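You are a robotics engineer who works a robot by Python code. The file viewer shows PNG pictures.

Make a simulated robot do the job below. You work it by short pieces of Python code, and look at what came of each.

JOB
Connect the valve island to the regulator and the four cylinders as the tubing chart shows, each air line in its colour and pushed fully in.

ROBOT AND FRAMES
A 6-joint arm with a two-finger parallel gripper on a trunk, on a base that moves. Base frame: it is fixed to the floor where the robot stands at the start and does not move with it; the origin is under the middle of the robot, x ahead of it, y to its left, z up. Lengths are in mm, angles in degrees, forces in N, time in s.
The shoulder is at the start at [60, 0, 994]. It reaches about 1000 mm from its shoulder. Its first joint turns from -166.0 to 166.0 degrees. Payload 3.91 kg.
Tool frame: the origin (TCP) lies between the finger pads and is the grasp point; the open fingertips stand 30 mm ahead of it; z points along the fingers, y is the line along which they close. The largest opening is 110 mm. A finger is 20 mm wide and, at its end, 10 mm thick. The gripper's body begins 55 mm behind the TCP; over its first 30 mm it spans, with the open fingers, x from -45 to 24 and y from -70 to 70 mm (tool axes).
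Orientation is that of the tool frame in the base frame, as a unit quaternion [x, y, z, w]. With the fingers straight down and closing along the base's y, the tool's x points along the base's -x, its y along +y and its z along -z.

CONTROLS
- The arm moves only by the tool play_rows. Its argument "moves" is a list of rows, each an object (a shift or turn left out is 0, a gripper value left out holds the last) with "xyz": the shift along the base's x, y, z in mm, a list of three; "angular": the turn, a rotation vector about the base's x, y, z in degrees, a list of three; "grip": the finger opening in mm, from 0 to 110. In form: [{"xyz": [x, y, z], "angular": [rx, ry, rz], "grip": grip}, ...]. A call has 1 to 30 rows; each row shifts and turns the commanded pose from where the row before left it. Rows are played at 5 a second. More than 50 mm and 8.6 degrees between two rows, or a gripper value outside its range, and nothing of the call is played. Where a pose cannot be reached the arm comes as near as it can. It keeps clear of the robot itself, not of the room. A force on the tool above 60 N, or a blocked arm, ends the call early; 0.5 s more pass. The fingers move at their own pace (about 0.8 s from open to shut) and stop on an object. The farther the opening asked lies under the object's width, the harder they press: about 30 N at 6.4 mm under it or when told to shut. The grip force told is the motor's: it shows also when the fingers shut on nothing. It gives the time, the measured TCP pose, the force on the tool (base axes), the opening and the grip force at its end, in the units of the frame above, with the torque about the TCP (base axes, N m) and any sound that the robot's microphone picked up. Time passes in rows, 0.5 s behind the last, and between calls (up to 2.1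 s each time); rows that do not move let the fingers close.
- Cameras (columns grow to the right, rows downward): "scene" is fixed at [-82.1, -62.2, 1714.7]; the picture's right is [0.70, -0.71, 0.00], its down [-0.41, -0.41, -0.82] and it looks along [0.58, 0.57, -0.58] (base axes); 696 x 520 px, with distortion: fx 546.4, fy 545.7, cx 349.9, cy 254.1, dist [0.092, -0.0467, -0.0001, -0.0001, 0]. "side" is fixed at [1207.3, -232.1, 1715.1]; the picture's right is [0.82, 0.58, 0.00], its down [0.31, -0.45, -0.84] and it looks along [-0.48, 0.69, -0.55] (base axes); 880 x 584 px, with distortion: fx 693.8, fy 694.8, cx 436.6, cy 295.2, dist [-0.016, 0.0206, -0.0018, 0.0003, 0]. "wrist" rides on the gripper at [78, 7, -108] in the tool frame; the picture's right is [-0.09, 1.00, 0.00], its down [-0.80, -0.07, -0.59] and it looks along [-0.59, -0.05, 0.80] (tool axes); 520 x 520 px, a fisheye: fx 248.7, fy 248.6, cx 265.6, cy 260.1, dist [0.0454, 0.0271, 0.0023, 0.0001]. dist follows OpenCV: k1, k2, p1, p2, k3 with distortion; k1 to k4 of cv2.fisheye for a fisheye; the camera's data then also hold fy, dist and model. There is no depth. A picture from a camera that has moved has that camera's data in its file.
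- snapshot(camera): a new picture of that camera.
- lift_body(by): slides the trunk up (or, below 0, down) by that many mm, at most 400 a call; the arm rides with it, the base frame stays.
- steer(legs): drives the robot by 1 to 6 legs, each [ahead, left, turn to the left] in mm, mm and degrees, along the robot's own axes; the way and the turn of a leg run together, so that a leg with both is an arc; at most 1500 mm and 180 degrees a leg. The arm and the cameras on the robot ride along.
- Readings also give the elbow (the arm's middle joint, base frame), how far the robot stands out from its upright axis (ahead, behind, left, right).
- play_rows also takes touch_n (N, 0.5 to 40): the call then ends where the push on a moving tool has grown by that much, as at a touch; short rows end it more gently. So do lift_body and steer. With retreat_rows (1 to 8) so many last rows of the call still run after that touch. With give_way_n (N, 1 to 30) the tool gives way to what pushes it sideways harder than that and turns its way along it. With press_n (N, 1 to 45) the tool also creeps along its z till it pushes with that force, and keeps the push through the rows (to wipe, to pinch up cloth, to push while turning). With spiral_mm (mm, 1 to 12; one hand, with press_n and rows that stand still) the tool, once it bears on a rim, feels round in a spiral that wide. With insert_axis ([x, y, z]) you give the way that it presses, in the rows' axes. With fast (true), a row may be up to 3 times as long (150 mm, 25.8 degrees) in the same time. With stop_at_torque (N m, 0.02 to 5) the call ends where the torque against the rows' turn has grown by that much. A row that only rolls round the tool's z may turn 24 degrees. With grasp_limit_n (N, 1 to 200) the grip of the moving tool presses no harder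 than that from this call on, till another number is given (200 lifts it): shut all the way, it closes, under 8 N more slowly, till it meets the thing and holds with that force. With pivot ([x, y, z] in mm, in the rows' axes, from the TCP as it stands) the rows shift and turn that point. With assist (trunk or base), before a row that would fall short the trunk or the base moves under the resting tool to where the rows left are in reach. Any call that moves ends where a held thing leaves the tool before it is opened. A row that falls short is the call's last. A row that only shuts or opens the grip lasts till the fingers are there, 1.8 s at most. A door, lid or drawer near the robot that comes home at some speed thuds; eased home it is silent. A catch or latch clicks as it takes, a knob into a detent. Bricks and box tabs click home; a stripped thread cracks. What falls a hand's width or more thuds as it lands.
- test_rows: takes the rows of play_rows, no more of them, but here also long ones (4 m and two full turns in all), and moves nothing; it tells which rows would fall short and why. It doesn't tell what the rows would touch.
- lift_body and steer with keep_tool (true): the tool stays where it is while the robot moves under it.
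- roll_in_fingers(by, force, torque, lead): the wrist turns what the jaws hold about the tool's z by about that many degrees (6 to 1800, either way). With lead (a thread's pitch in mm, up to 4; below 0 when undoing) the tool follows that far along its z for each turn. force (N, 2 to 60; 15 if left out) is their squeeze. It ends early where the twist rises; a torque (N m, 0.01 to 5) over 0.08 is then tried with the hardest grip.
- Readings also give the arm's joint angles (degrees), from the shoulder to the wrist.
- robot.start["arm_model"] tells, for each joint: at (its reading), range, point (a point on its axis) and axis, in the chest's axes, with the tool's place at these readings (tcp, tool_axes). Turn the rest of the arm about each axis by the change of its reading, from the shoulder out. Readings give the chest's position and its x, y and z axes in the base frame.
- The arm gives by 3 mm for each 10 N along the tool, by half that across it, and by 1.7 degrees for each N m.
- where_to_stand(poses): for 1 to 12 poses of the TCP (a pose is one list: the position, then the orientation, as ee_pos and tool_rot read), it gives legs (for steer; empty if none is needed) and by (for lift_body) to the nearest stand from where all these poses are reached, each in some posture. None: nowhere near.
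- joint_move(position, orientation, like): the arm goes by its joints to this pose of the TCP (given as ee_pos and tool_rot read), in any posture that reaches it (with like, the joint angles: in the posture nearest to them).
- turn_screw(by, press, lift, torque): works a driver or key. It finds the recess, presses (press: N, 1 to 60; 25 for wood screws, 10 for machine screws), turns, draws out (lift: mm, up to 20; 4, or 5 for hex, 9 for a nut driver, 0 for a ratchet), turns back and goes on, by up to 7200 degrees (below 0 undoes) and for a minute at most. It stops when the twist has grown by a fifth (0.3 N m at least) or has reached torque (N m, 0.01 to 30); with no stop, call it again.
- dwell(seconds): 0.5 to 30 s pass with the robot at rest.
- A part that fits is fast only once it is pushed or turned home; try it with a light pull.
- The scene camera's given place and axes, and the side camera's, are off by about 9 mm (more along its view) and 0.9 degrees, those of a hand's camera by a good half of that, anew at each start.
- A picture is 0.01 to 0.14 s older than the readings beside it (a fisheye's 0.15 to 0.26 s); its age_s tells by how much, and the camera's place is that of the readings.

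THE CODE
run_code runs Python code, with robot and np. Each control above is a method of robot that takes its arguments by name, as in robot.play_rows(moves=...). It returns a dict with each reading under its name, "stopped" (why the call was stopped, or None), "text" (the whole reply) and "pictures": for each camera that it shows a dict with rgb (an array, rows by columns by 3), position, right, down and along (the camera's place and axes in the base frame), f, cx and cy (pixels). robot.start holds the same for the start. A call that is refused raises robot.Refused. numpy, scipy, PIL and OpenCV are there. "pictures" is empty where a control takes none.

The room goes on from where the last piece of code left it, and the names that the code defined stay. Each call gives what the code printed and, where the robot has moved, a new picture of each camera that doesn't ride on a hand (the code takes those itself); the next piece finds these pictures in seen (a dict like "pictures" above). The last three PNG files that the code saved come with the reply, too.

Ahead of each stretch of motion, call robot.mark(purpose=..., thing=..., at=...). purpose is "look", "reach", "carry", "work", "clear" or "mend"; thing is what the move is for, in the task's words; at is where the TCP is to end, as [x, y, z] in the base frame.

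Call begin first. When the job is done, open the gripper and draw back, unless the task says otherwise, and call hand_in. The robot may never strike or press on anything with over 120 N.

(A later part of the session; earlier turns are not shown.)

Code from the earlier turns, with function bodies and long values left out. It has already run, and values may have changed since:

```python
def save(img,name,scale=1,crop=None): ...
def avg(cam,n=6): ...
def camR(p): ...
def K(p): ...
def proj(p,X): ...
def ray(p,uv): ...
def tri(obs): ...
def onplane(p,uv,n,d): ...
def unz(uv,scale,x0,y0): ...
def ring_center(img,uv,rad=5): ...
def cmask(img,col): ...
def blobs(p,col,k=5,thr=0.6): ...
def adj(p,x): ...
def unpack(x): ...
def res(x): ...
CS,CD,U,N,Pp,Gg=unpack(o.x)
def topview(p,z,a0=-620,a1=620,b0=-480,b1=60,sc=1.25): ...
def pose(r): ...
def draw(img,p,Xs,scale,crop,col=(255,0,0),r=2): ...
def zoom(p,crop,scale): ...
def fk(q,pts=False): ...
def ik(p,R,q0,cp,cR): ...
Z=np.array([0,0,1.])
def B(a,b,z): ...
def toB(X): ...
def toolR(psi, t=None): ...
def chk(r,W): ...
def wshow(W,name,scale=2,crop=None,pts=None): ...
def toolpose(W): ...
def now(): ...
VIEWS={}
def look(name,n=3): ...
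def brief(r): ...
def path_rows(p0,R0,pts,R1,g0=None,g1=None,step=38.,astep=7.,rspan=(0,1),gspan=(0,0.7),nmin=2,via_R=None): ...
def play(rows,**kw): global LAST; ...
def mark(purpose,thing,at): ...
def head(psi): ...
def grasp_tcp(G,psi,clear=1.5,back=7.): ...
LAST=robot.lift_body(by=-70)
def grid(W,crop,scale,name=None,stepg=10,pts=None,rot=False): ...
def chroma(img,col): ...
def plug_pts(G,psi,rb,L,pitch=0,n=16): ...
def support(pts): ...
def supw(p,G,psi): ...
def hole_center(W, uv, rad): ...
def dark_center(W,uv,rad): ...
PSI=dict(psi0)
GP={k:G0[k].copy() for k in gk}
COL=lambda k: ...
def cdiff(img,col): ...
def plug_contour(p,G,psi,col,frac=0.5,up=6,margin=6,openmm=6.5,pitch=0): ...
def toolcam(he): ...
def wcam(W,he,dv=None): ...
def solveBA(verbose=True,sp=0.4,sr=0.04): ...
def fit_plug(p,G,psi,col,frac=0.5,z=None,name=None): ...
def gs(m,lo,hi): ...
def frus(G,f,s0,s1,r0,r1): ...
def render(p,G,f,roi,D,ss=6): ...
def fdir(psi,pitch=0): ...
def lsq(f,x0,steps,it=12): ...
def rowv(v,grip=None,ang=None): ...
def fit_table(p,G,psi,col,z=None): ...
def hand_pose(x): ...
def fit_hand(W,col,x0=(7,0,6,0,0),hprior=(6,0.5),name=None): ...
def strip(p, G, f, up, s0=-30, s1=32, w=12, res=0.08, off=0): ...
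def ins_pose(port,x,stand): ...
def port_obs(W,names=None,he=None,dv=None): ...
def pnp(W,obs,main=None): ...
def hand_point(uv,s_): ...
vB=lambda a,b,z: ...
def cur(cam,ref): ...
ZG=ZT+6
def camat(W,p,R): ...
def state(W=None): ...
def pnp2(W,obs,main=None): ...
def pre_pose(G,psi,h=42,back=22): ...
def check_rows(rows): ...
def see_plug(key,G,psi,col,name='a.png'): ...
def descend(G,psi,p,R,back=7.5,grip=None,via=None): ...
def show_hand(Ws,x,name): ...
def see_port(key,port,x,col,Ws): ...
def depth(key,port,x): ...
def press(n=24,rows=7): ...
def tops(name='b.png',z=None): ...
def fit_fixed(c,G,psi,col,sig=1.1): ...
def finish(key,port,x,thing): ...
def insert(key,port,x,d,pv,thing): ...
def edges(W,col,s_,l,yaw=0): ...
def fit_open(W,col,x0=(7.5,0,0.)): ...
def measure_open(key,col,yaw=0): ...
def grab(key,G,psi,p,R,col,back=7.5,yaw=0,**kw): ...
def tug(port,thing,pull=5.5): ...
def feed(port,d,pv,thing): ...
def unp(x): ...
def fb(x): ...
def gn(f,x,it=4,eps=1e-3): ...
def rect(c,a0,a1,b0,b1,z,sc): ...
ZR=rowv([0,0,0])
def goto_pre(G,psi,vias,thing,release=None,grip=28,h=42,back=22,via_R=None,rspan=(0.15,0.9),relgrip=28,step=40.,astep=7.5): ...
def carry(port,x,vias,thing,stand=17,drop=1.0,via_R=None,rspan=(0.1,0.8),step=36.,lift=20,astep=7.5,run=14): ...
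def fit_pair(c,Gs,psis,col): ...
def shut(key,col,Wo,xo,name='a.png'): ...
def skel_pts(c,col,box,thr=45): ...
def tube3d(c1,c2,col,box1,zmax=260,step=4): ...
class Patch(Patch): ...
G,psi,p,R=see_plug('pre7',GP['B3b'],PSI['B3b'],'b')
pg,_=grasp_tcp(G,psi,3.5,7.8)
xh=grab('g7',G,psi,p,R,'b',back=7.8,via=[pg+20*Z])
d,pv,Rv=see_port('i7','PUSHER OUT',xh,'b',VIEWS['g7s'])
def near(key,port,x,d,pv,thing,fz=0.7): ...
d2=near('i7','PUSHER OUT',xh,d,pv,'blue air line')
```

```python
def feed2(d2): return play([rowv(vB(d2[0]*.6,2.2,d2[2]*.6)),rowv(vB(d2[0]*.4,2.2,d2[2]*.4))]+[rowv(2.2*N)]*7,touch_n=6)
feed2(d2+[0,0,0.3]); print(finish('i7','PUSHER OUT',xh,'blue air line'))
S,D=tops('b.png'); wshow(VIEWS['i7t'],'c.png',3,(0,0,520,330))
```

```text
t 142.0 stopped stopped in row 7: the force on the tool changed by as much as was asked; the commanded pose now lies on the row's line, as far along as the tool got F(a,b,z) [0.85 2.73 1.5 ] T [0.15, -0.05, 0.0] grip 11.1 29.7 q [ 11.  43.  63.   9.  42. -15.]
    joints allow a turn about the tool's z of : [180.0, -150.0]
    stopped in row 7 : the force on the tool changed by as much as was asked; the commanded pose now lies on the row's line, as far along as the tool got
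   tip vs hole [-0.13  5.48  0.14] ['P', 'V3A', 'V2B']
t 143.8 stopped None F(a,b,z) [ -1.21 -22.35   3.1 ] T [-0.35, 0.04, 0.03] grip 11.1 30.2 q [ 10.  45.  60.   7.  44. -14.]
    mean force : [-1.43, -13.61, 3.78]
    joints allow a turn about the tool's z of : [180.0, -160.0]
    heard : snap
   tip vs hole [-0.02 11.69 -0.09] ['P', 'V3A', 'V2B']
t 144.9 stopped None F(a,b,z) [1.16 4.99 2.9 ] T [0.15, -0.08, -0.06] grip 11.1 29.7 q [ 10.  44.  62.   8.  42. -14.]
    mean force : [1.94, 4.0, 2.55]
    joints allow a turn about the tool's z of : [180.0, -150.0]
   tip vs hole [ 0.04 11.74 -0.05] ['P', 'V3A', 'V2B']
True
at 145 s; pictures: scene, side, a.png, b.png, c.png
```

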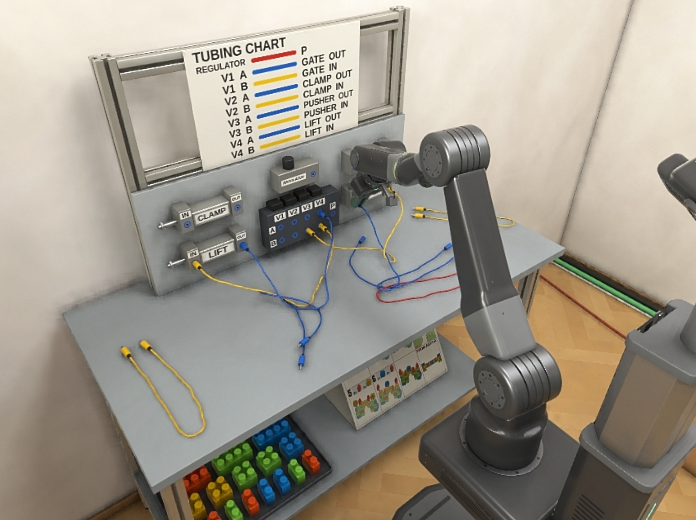

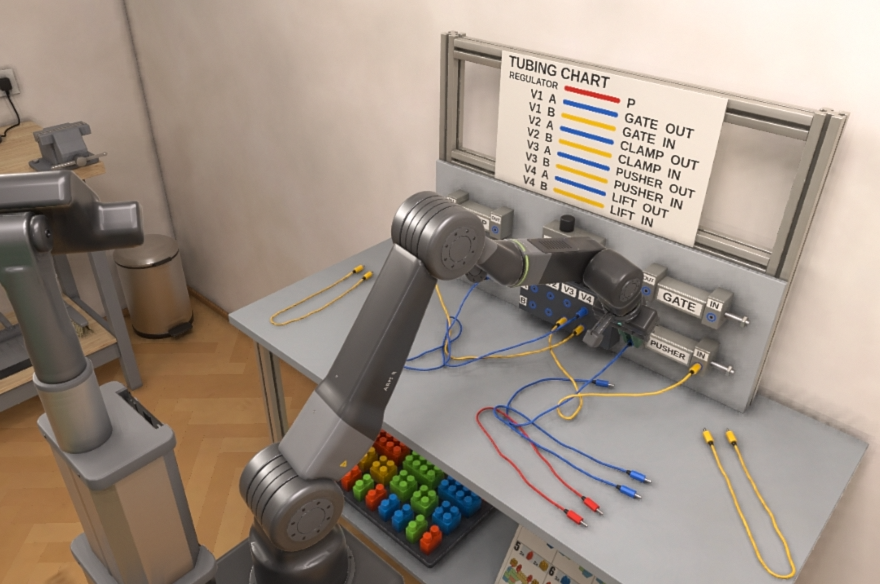

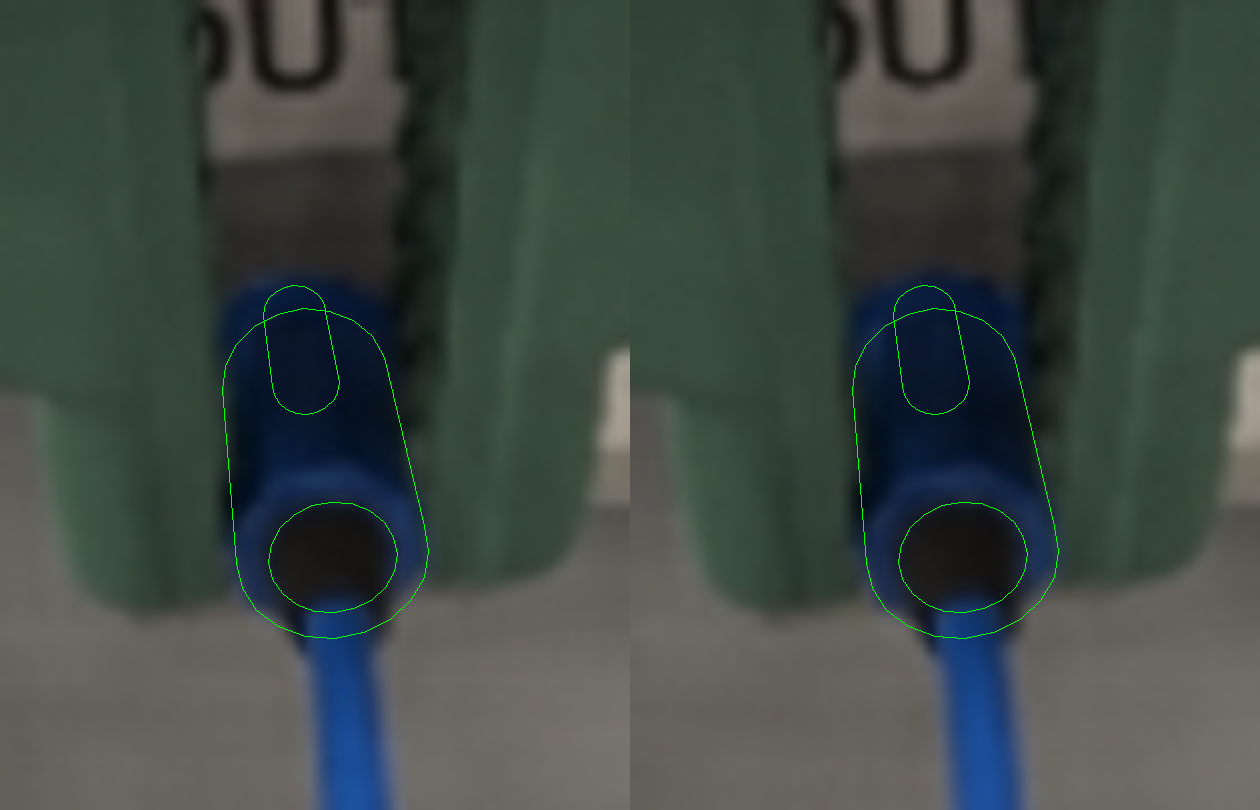

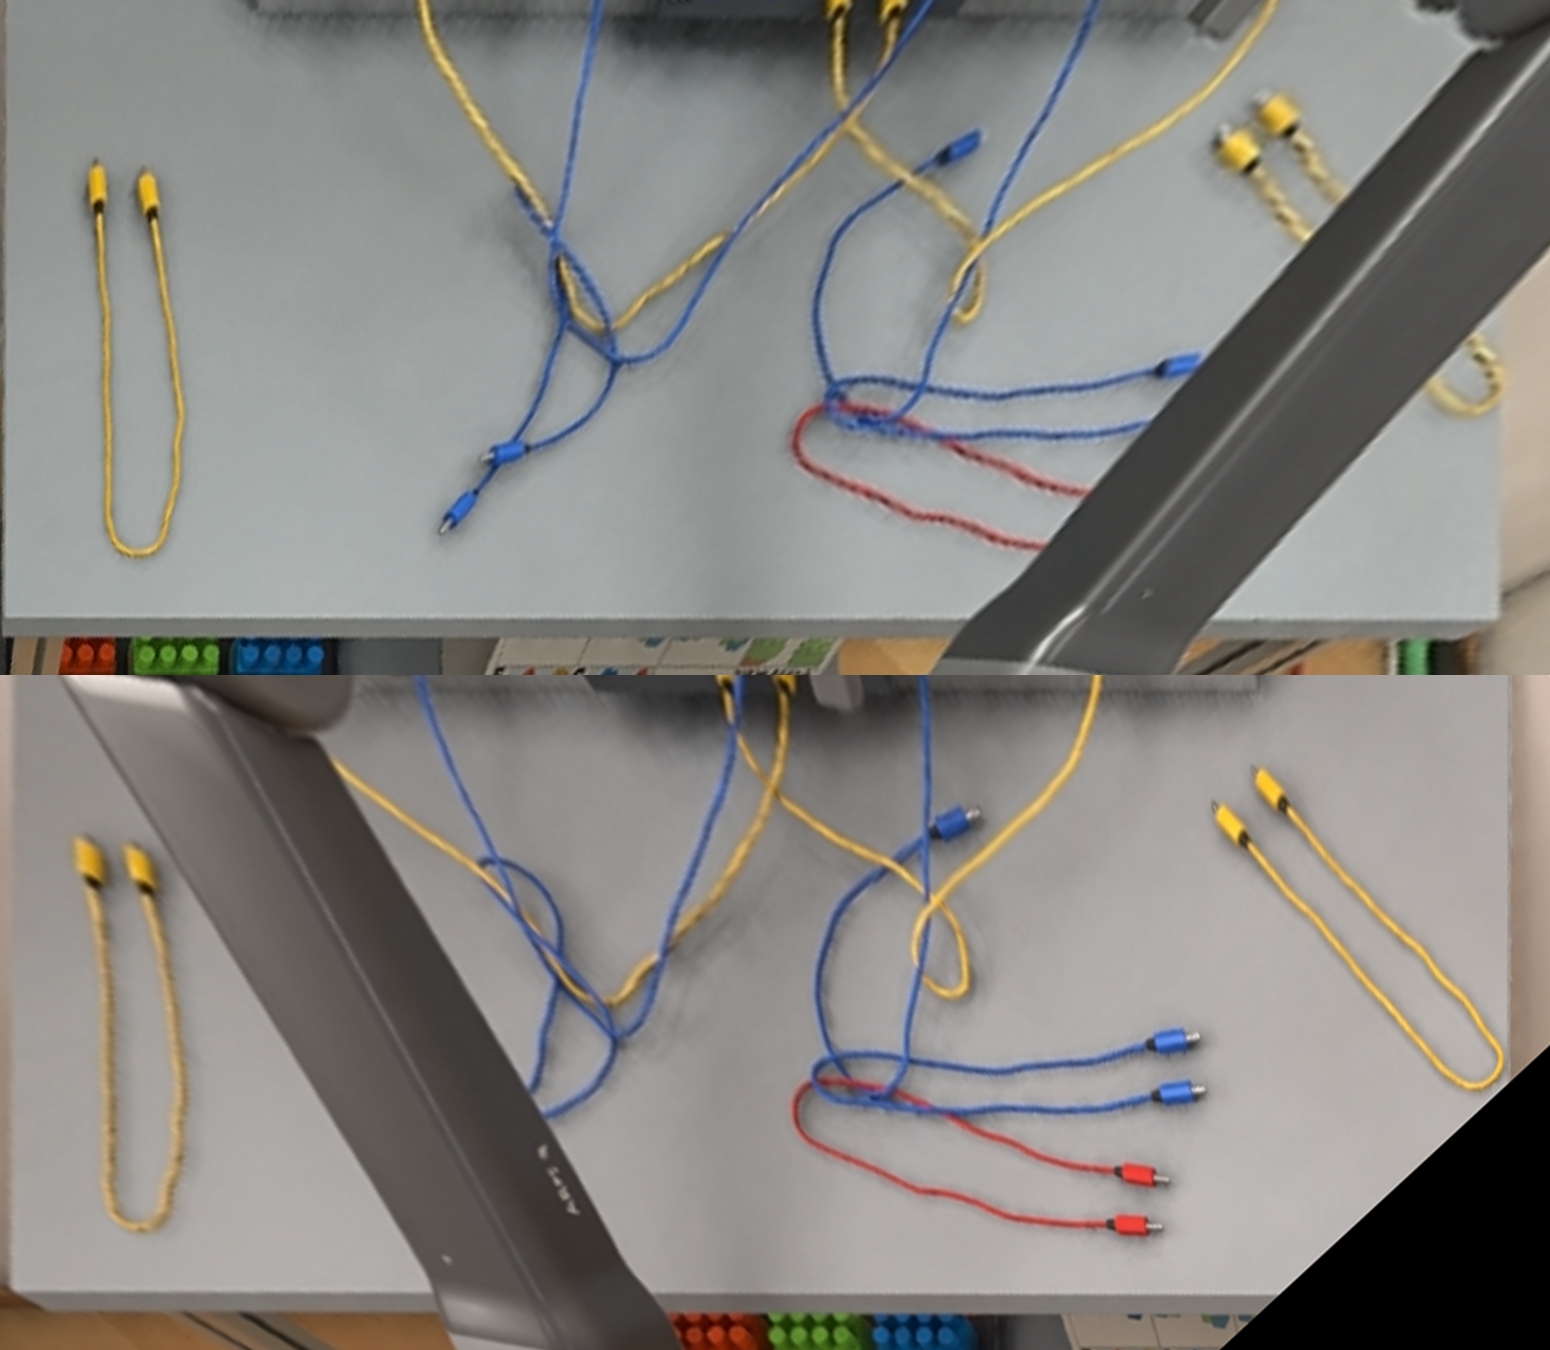

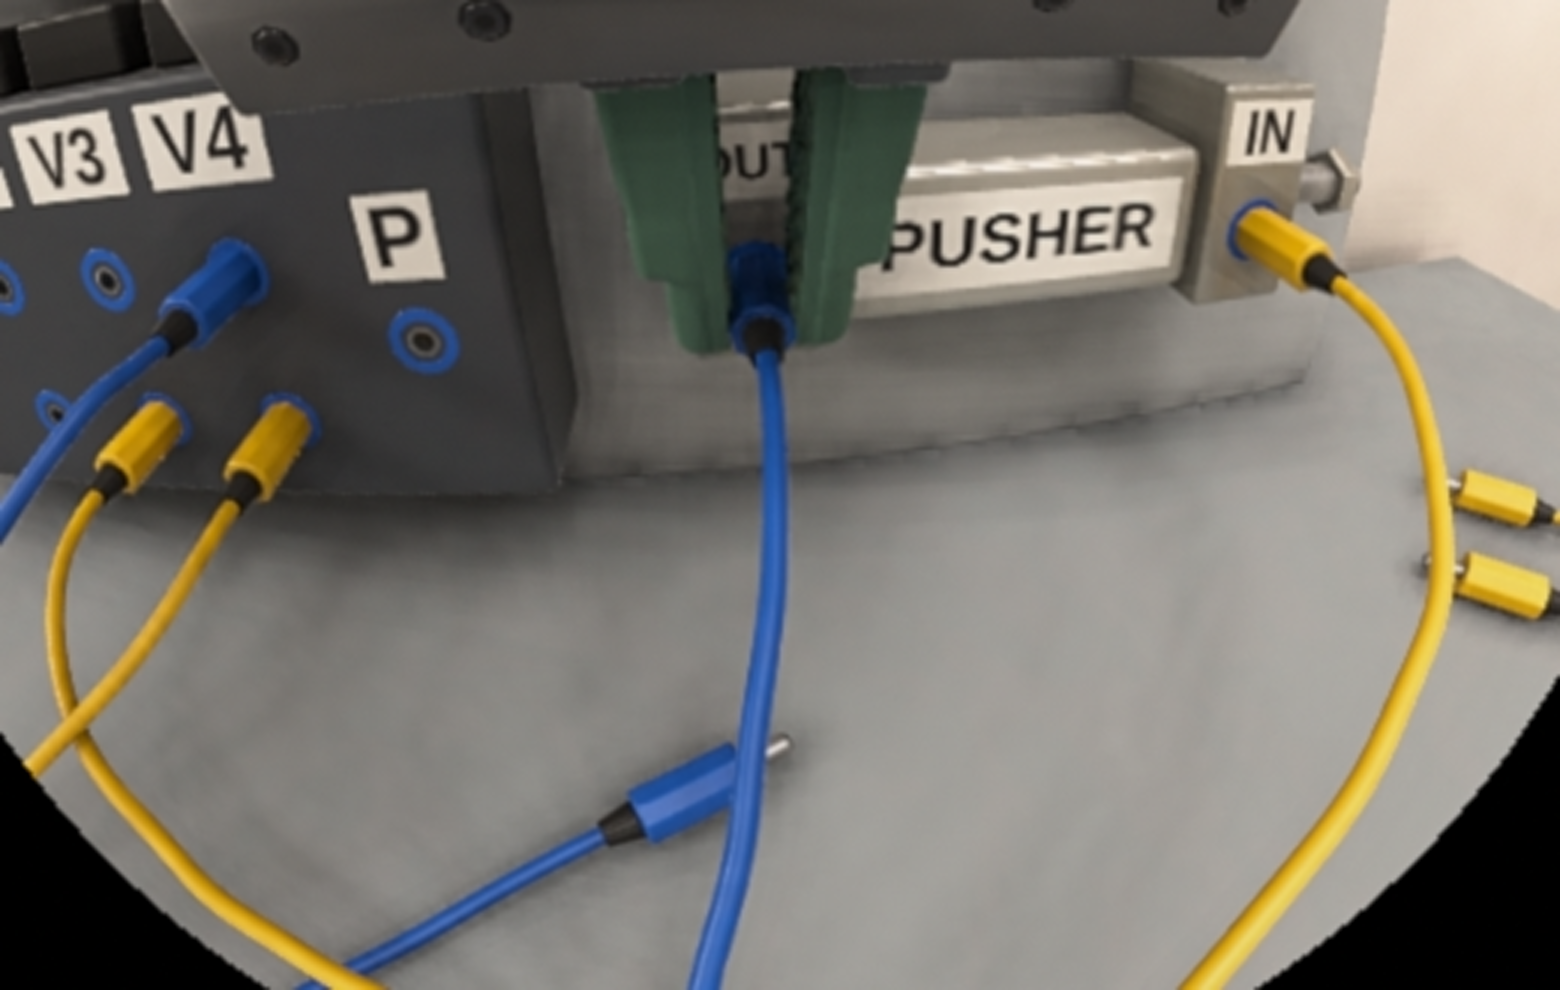

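```python
S,D=tops('b.png')
save(S['rgb'].astype(np.uint8) if S['rgb'].dtype!=np.uint8 else S['rgb'],'a.png')
save(D['rgb'].astype(np.uint8) if D['rgb'].dtype!=np.uint8 else D['rgb'],'c.png')
print({k:toB(v).round(0) for k,v in GP.items()},PSI)
p,R=state(); print(toB(p),LAST['text'])
```

```text
{'Y1a': array([-542.,  -96.,  828.]), 'Y1b': array([-502., -102.,  828.]), 'Y2a': array([-435.,  -40.,  827.]), 'Y2b': array([-409.,  -54.,  828.]), 'Y3a': array([-183.,  -54.,  827.]), 'Y3b': array([-144.,  -38.,  828.]), 'Y4a': array([366., -66., 828.]), 'Y4b': array([397., -38., 828.]), 'B2a': array([-316., -360.,  828.]), 'B2b': array([-278., -375.,  828.]), 'B3a': array([132., -88., 827.]), 'B3b': array([ 174., -105.,  827.]), 'B4a': array([ 318., -238.,  828.]), 'B4b': array([ 323., -280.,  828.]), 'Ra': array([ 280., -342.,  828.]), 'Rb': array([ 288., -384.,  828.]), 'B1a': array([-371., -207.,  827.]), 'B1b': array([-325., -179.,  827.])} {'Y1a': 4.087037124929782, 'Y1b': 10.237375380263776, 'Y2a': 78.38316387726336, 'Y2b': -12.059662122802397, 'Y3a': 16.5, 'Y3b': 15.99203263636843, 'Y4a': 42.00238596990423, 'Y4b': 41.245197812754384, 'B2a': 158.62463971807972, 'B2b': 161.32715632105138, 'B3a': -28.723872508260488, 'B3b': -10.45396182634219, 'B4a': -80.8870781261853, 'B4b': -83.024618073015, 'Ra': -82.59039690096431, 'Rb': -83.5589650850085, 'B1': 45, 'B1a': 66, 'B1b': np.float64(53.78660039926735)}
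[166.51 -23.13 937.65] t: 144.9
ee_pos: [898.7, 876.0, 937.1]
tool_rot: [-0.628, 0.726, 0.184, 0.212]
contact_force: [1.8, 4.8, 2.9]
mean force: [1.94, 4.0, 2.55]
torque: [0.15, -0.08, -0.06]
grip_width: 11.1
gripper_force: 29.7
joint angles: [10.5, 44.1, 0.0, 62.0, 7.9, 41.9, -14.0]
elbow: [718.9, 469.7, 1269.3]
joints allow a turn about the tool's z of: [180.0, -150.0]
trunk travel left (down, up): [-339.0, 201.0]
robot x, y, heading: [630.9, 159.0, 82.7]
stands out: [768.0, 280.0, 280.0, 280.0]
chest position: [631.2, 160.7, 924.2]
chest axes: [[0.1271, 0.9919, -0.0018], [-0.9919, 0.1271, 0.0006], [0.0008, 0.0017, 1.0]]
at 145 s; pictures: b.png, a.png, c.png
```

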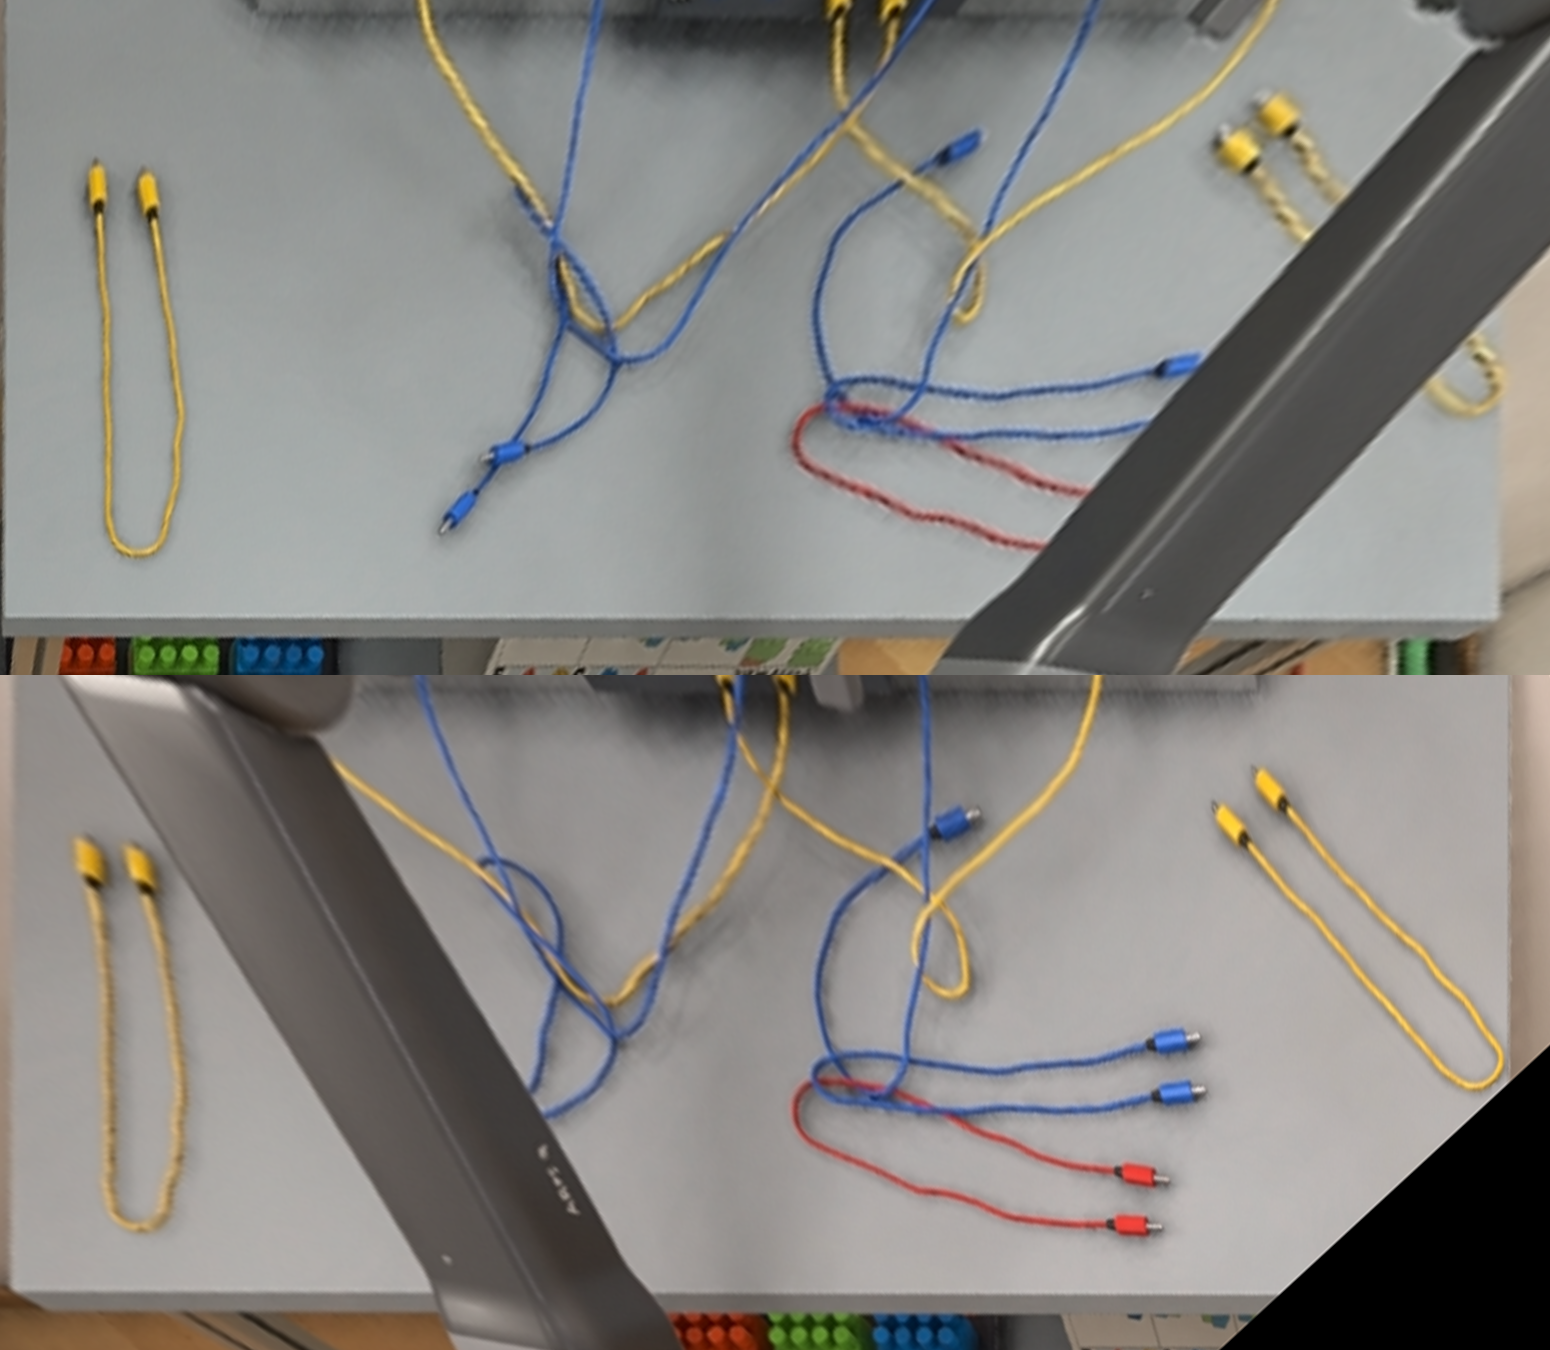

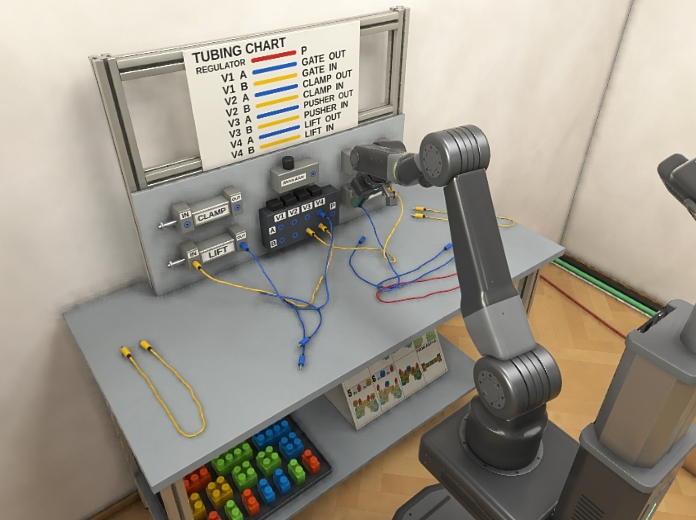

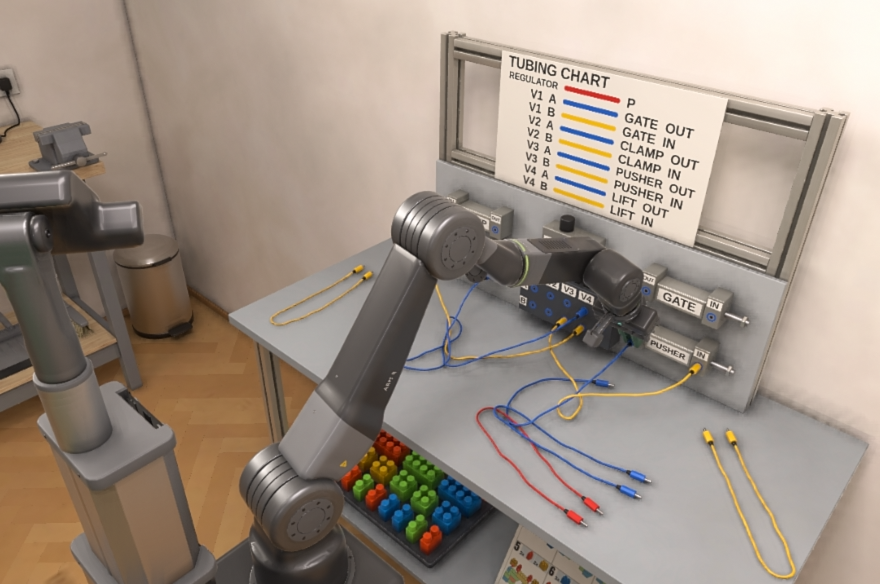

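```python
a=fit_fixed(S,B(147,-58,ZG),-60,'b'); b=fit_fixed(D,B(147,-58,ZG),-60,'b')
print(toB(a[0]),a[1:],toB(b[0]),b[1:])
G=(a[0]+b[0])/2; psi=(a[1]+b[1])/2
for hp in (-60,-50,-45,-40,-35):
    pg,Rg=grasp_tcp(G,hp,clear=0,back=7.5)
    cs={n:toB(pg+Rg@np.array(v)).round(0) for n,v in dict(fl=(-45,58,-55),fr=(-45,-58,-55),bl=(24,58,-55),br=(24,-58,-55),cam=(78,7,-108)).items()}
    print(hp,cs)
save(np.hstack([zoom(S,(290,190,430,310),6),zoom(D,(510,280,650,400),6)]),'a.png')
W=look('now',3); wshow(W,'b.png',2,(0,0,520,520))
T=tube3d(D,S,'b',(480,310,580,380)); print(T.round(0))
```

```text
[142.18 -63.89 827.3 ] (-63.690672960756444, 0.0234026410624016) [143.04 -64.05 827.3 ] (-60.69908874685727, 0.1375246934268807)
-60 {'fl': array([108., -17., 923.]), 'fr': array([ 166., -117.,  923.]), 'bl': array([ 58., -46., 886.]), 'br': array([ 116., -146.,  886.]), 'cam': array([  19., -127.,  902.])}
-50 {'fl': array([101., -23., 923.]), 'fr': array([ 175., -112.,  923.]), 'bl': array([ 56., -61., 886.]), 'br': array([ 131., -150.,  886.]), 'cam': array([  32., -148.,  902.])}
-45 {'fl': array([ 97., -27., 923.]), 'fr': array([ 179., -109.,  923.]), 'bl': array([ 56., -69., 886.]), 'br': array([ 138., -151.,  886.]), 'cam': array([  40., -157.,  902.])}
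-40 {'fl': array([ 94., -31., 923.]), 'fr': array([ 183., -106.,  923.]), 'bl': array([ 57., -76., 886.]), 'br': array([ 146., -151.,  886.]), 'cam': array([  48., -165.,  902.])}
-35 {'fl': array([ 92., -36., 923.]), 'fr': array([ 187., -102.,  923.]), 'bl': array([ 58., -83., 886.]), 'br': array([ 153., -150.,  886.]), 'cam': array([  58., -173.,  902.])}
[[ -39.   -3.   67.]
 [  13.  -88.  132.]
 [  42.  -14.  103.]
 [  44.  -10.  102.]
 [  18.  -85.  123.]
 [  45.  -42.  101.]
 [  43.  -47.  100.]
 [  43.  -49.   99.]
 [  42.  -51.   97.]
 [  36.  -64.   92.]
 [  35.  -64.   90.]
 [  34.  -67.   89.]
 [  76. -180.  154.]
 [  75. -183.  153.]
 [  39. -258.  144.]
 [  38. -262.  144.]
 [ 116. -170.   65.]]
at 145 s; pictures: a.png, b.png
```

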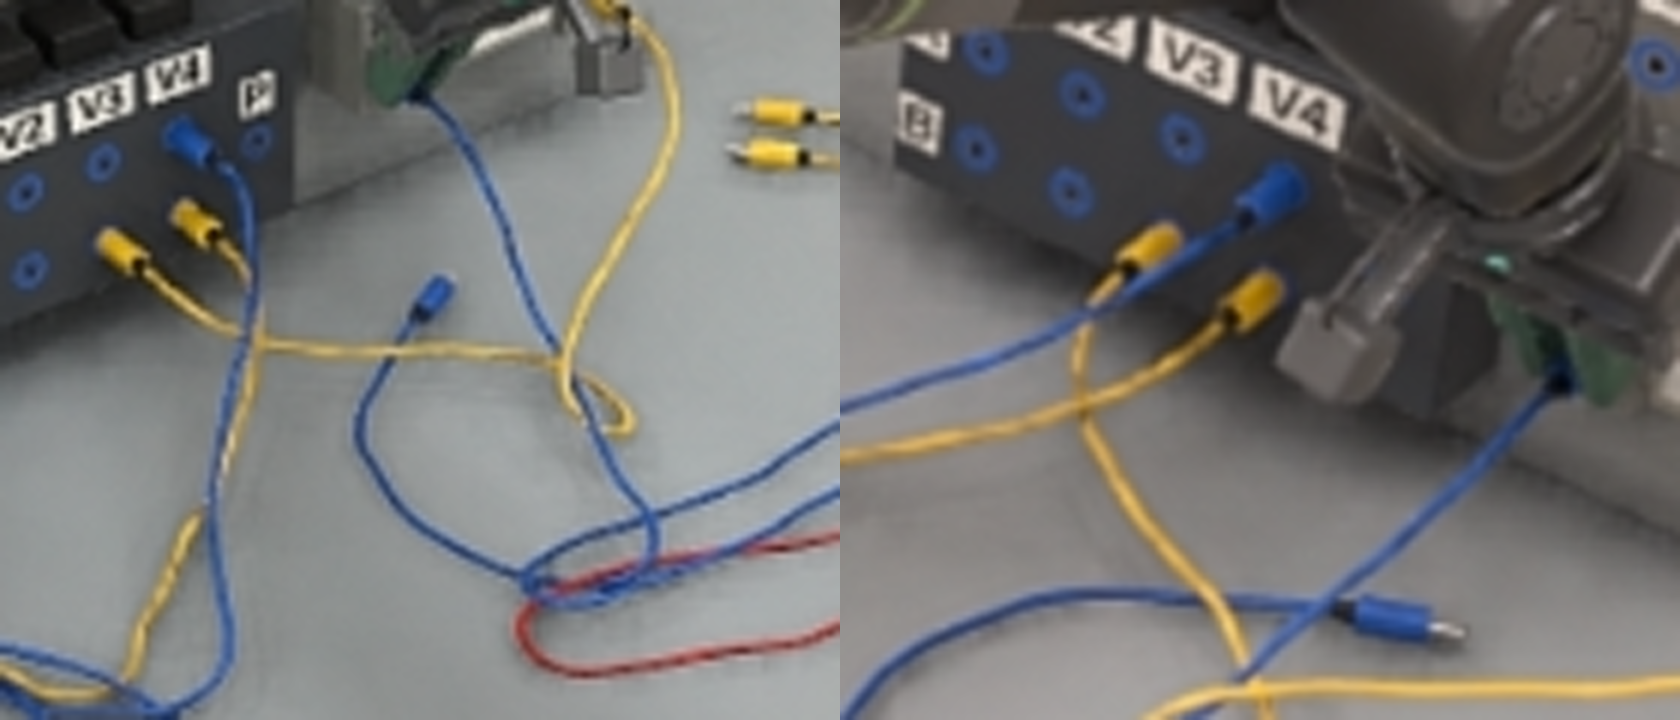

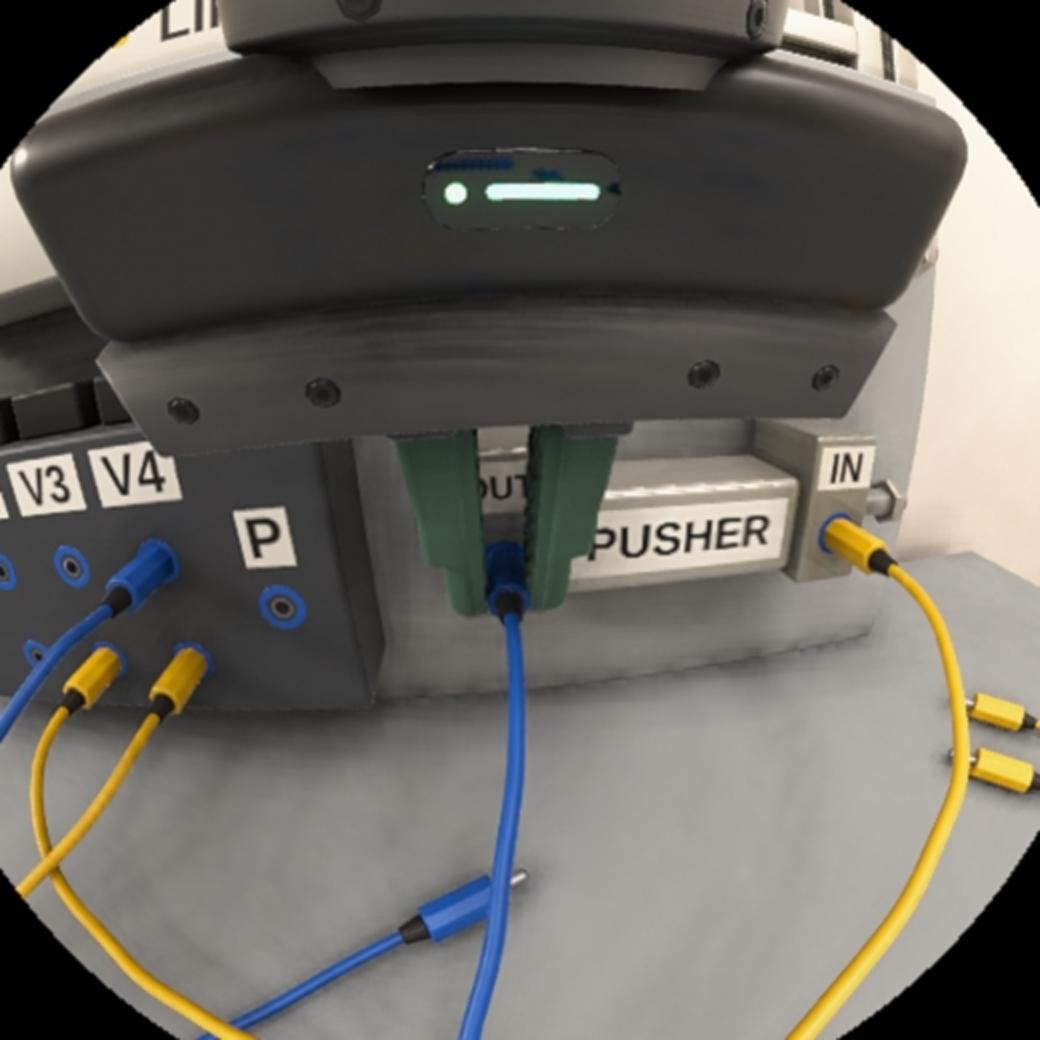

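```python
G,psi,p,R=see_plug('now',G,psi,'b','c.png')
goto_pre(G,-45,[(128,-62,925)],'blue air line (free end, for V3 A)',release='blue air line in PUSHER OUT',grip=30,relgrip=30,h=42,back=22,step=26,rspan=(0.2,0.9))
G,psi,p,R=see_plug('pre8',G,psi,'b')
wshow(VIEWS['pre8'],'b.png',2,(0,0,520,520))
```

```text
ports ['P', 'V3A', 'V2B'] [-0.17  0.23  0.45  0.   -0.02 -0.  ] plug [144.91 -63.19 827.3 ] -67.3 err 0.191 moved [2.3  0.78 0.  ]
t 146.0 stopped None F(a,b,z) [0.15 1.13 0.3 ] T [0.06, 0.01, 0.0] grip 30.4 0.0 q [ 10.  44.  62.   8.  42. -14.]
    mean force : [-0.02, 0.19, 0.09]
    joints allow a turn about the tool's z of : [180.0, -150.0]
t 148.6 stopped None F(a,b,z) [ 0.61 -0.02  0.2 ] T [-0.01, 0.01, -0.01] grip 30.4 0.1 q [ -0.  41.  83. -37.  38.  71.]
    joints allow a turn about the tool's z of : [100.0, -240.0]
ports ['P'] [-0.02  0.13  0.5   0.01  0.    0.  ] plug [143.23 -63.62 827.3 ] -64.1 err 0.026 moved [-1.68 -0.42  0.  ]
at 149 s; pictures: scene, side, c.png, a.png, b.png
```

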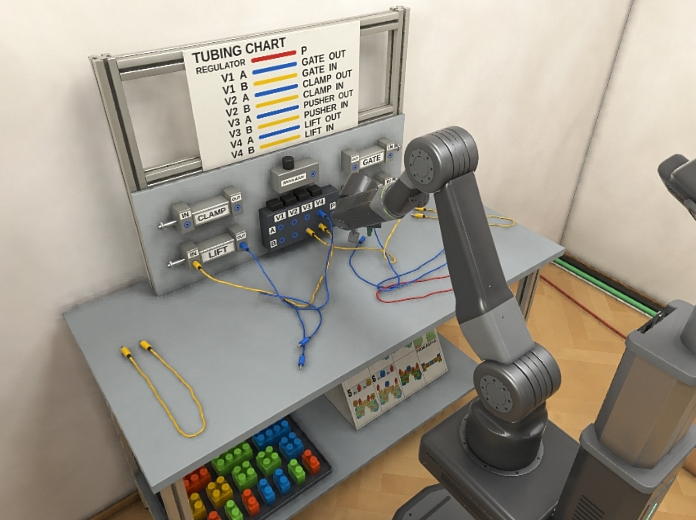

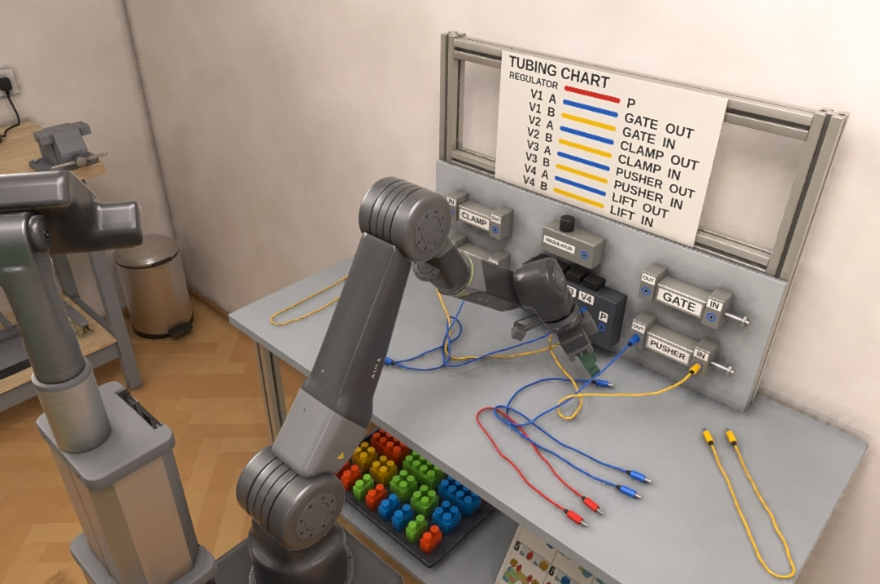

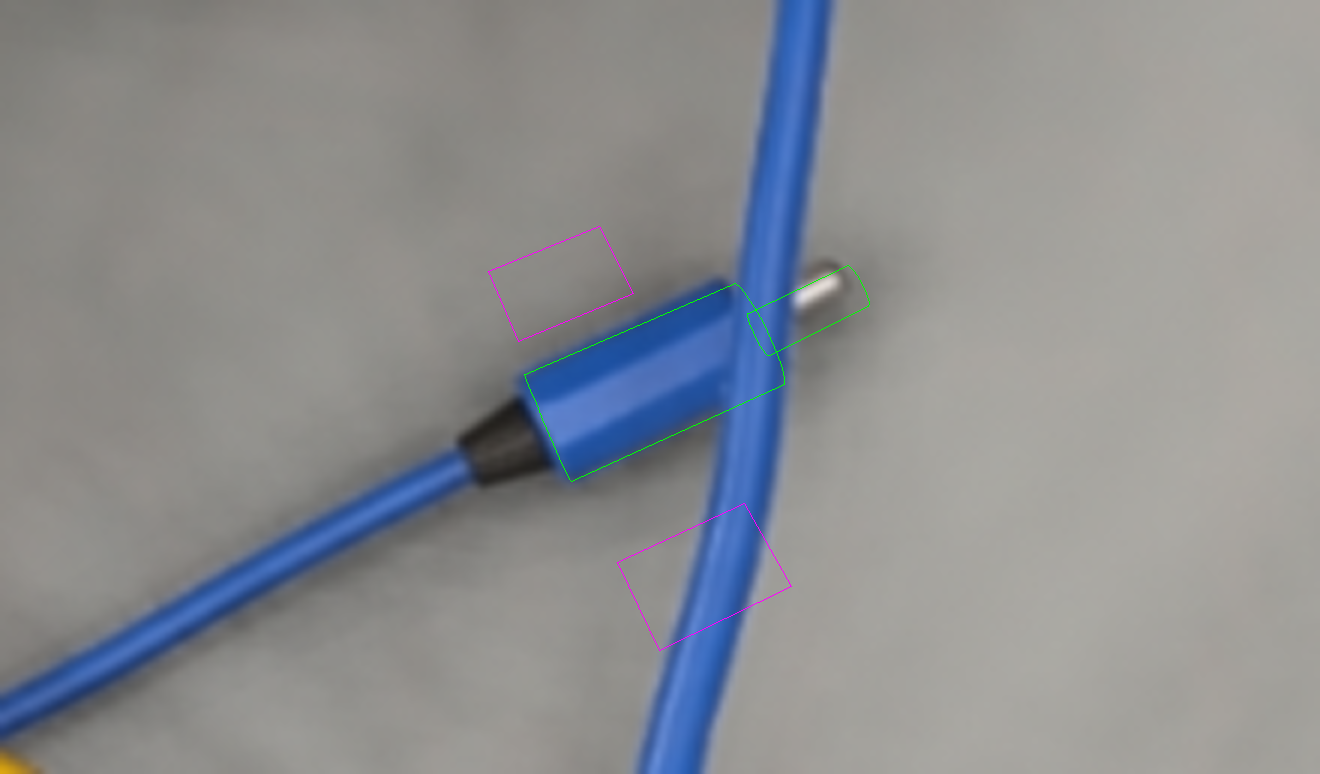

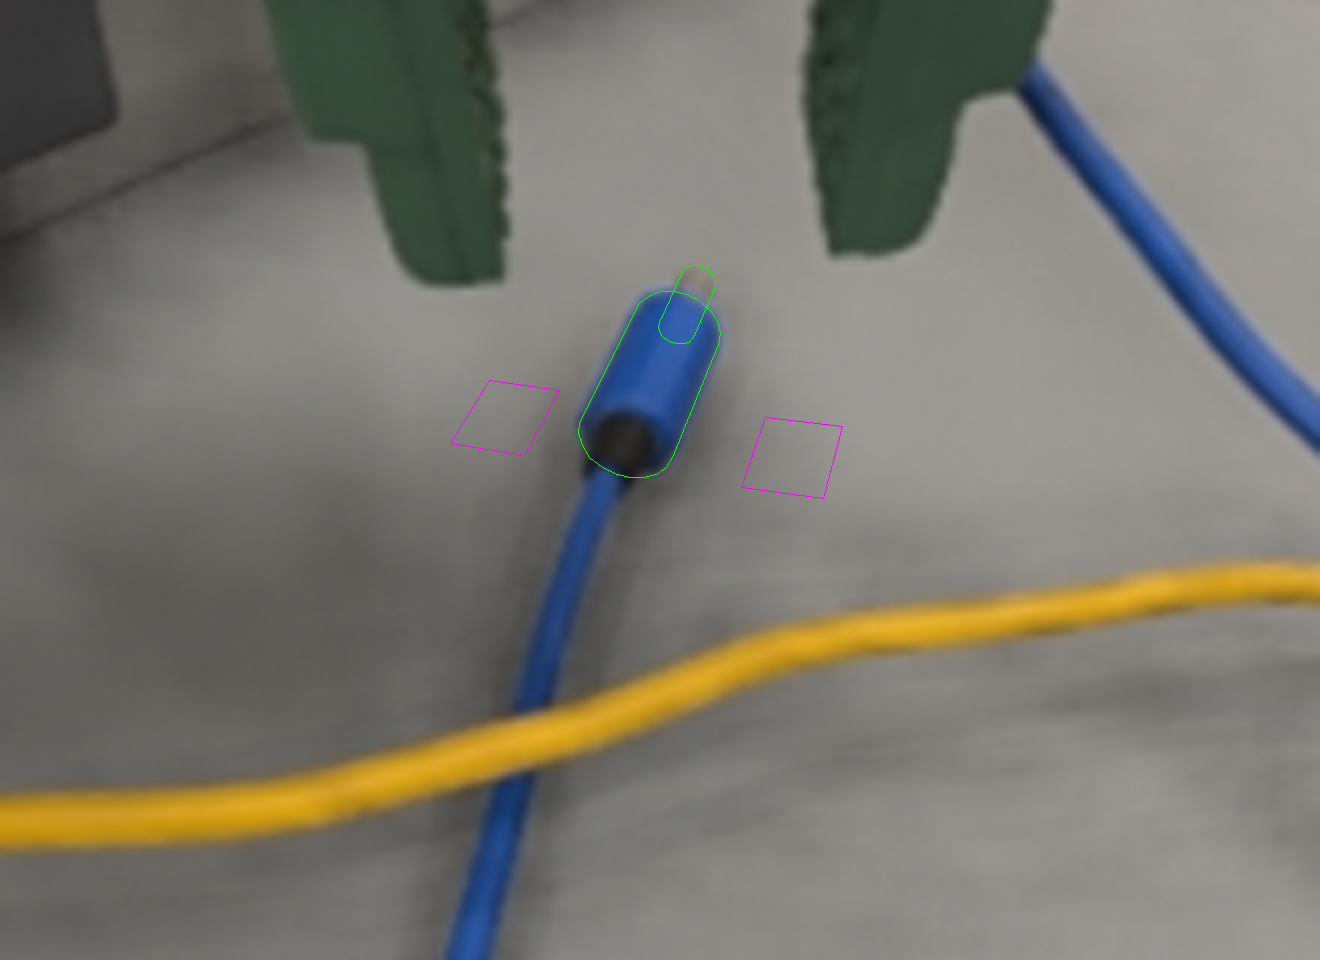

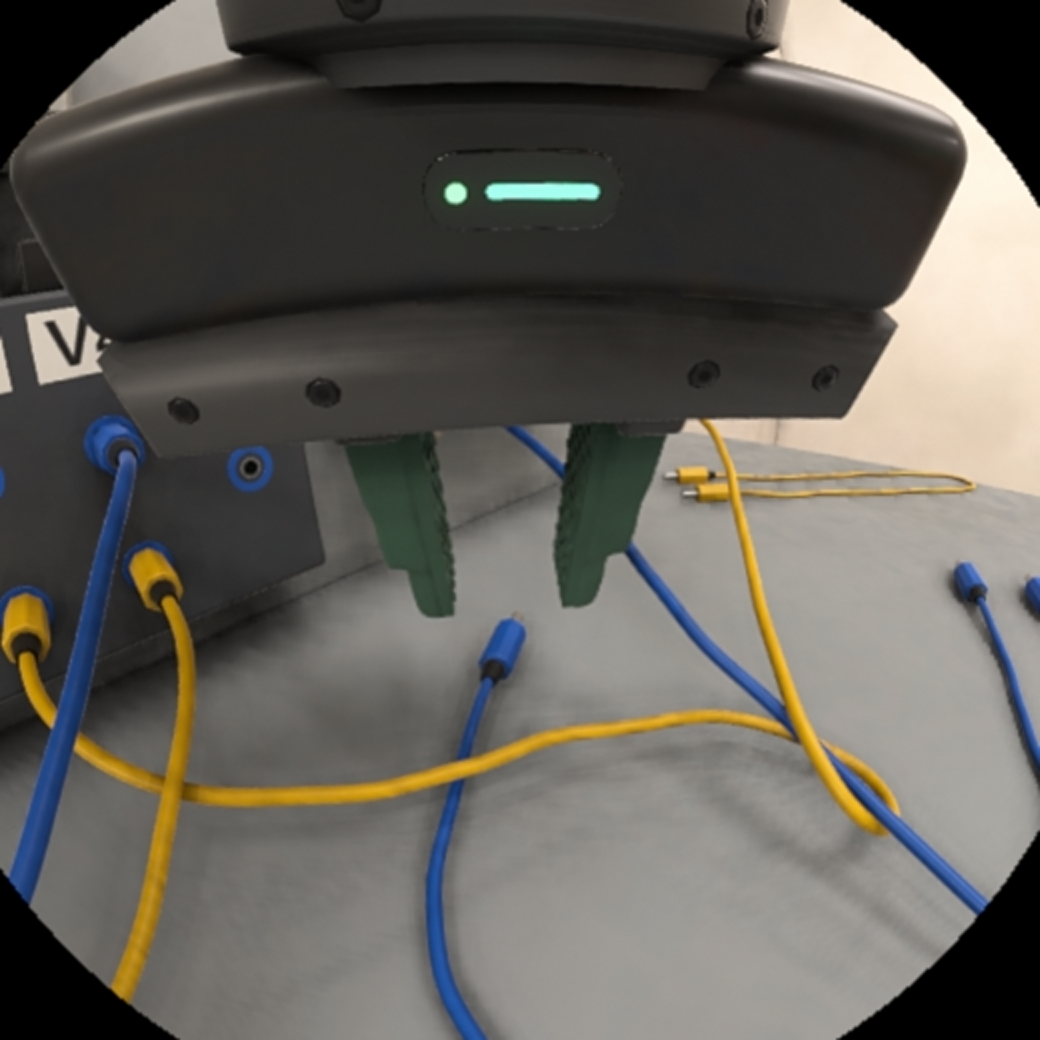

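```python
xh=grab('g8',G,psi,p,R,'b',back=7.5,yaw=psi+50)
wshow(VIEWS.get('g8s',VIEWS['g8o']),'b.png',2,(0,0,520,520))
```

```text
t 151.8 stopped stopped in row 9: the force on the tool changed by as much as was asked; the commanded pose now lies on the row's line, as far along as the tool got F(a,b,z) [-0.85  0.29 -0.7 ] T [0.01, 0.04, -0.01] grip 30.4 0.0 q [  1.  48.  80. -41.  38.  80.]
    joints allow a turn about the tool's z of : [90.0, -250.0]
    stopped in row 9 : the force on the tool changed by as much as was asked; the commanded pose now lies on the row's line, as far along as the tool got
corner z 820.2 open fit s,l,yaw [  6.45  -1.67 -14.17] 0.047
t 152.6 stopped None F(a,b,z) [0.5  0.06 0.2 ] T [0.01, 0.0, 0.0] grip 11.3 30.0 q [  1.  48.  80. -41.  38.  80.]
    mean force : [0.12, 0.29, -0.29]
    joints allow a turn about the tool's z of : [90.0, -250.0]
edges [11.85 10.5 ] [12.99 11.33] in hand [ 6.45 -0.2   7.08  0.2   0.67]
at 153 s; pictures: scene, side, a.png, b.png
```

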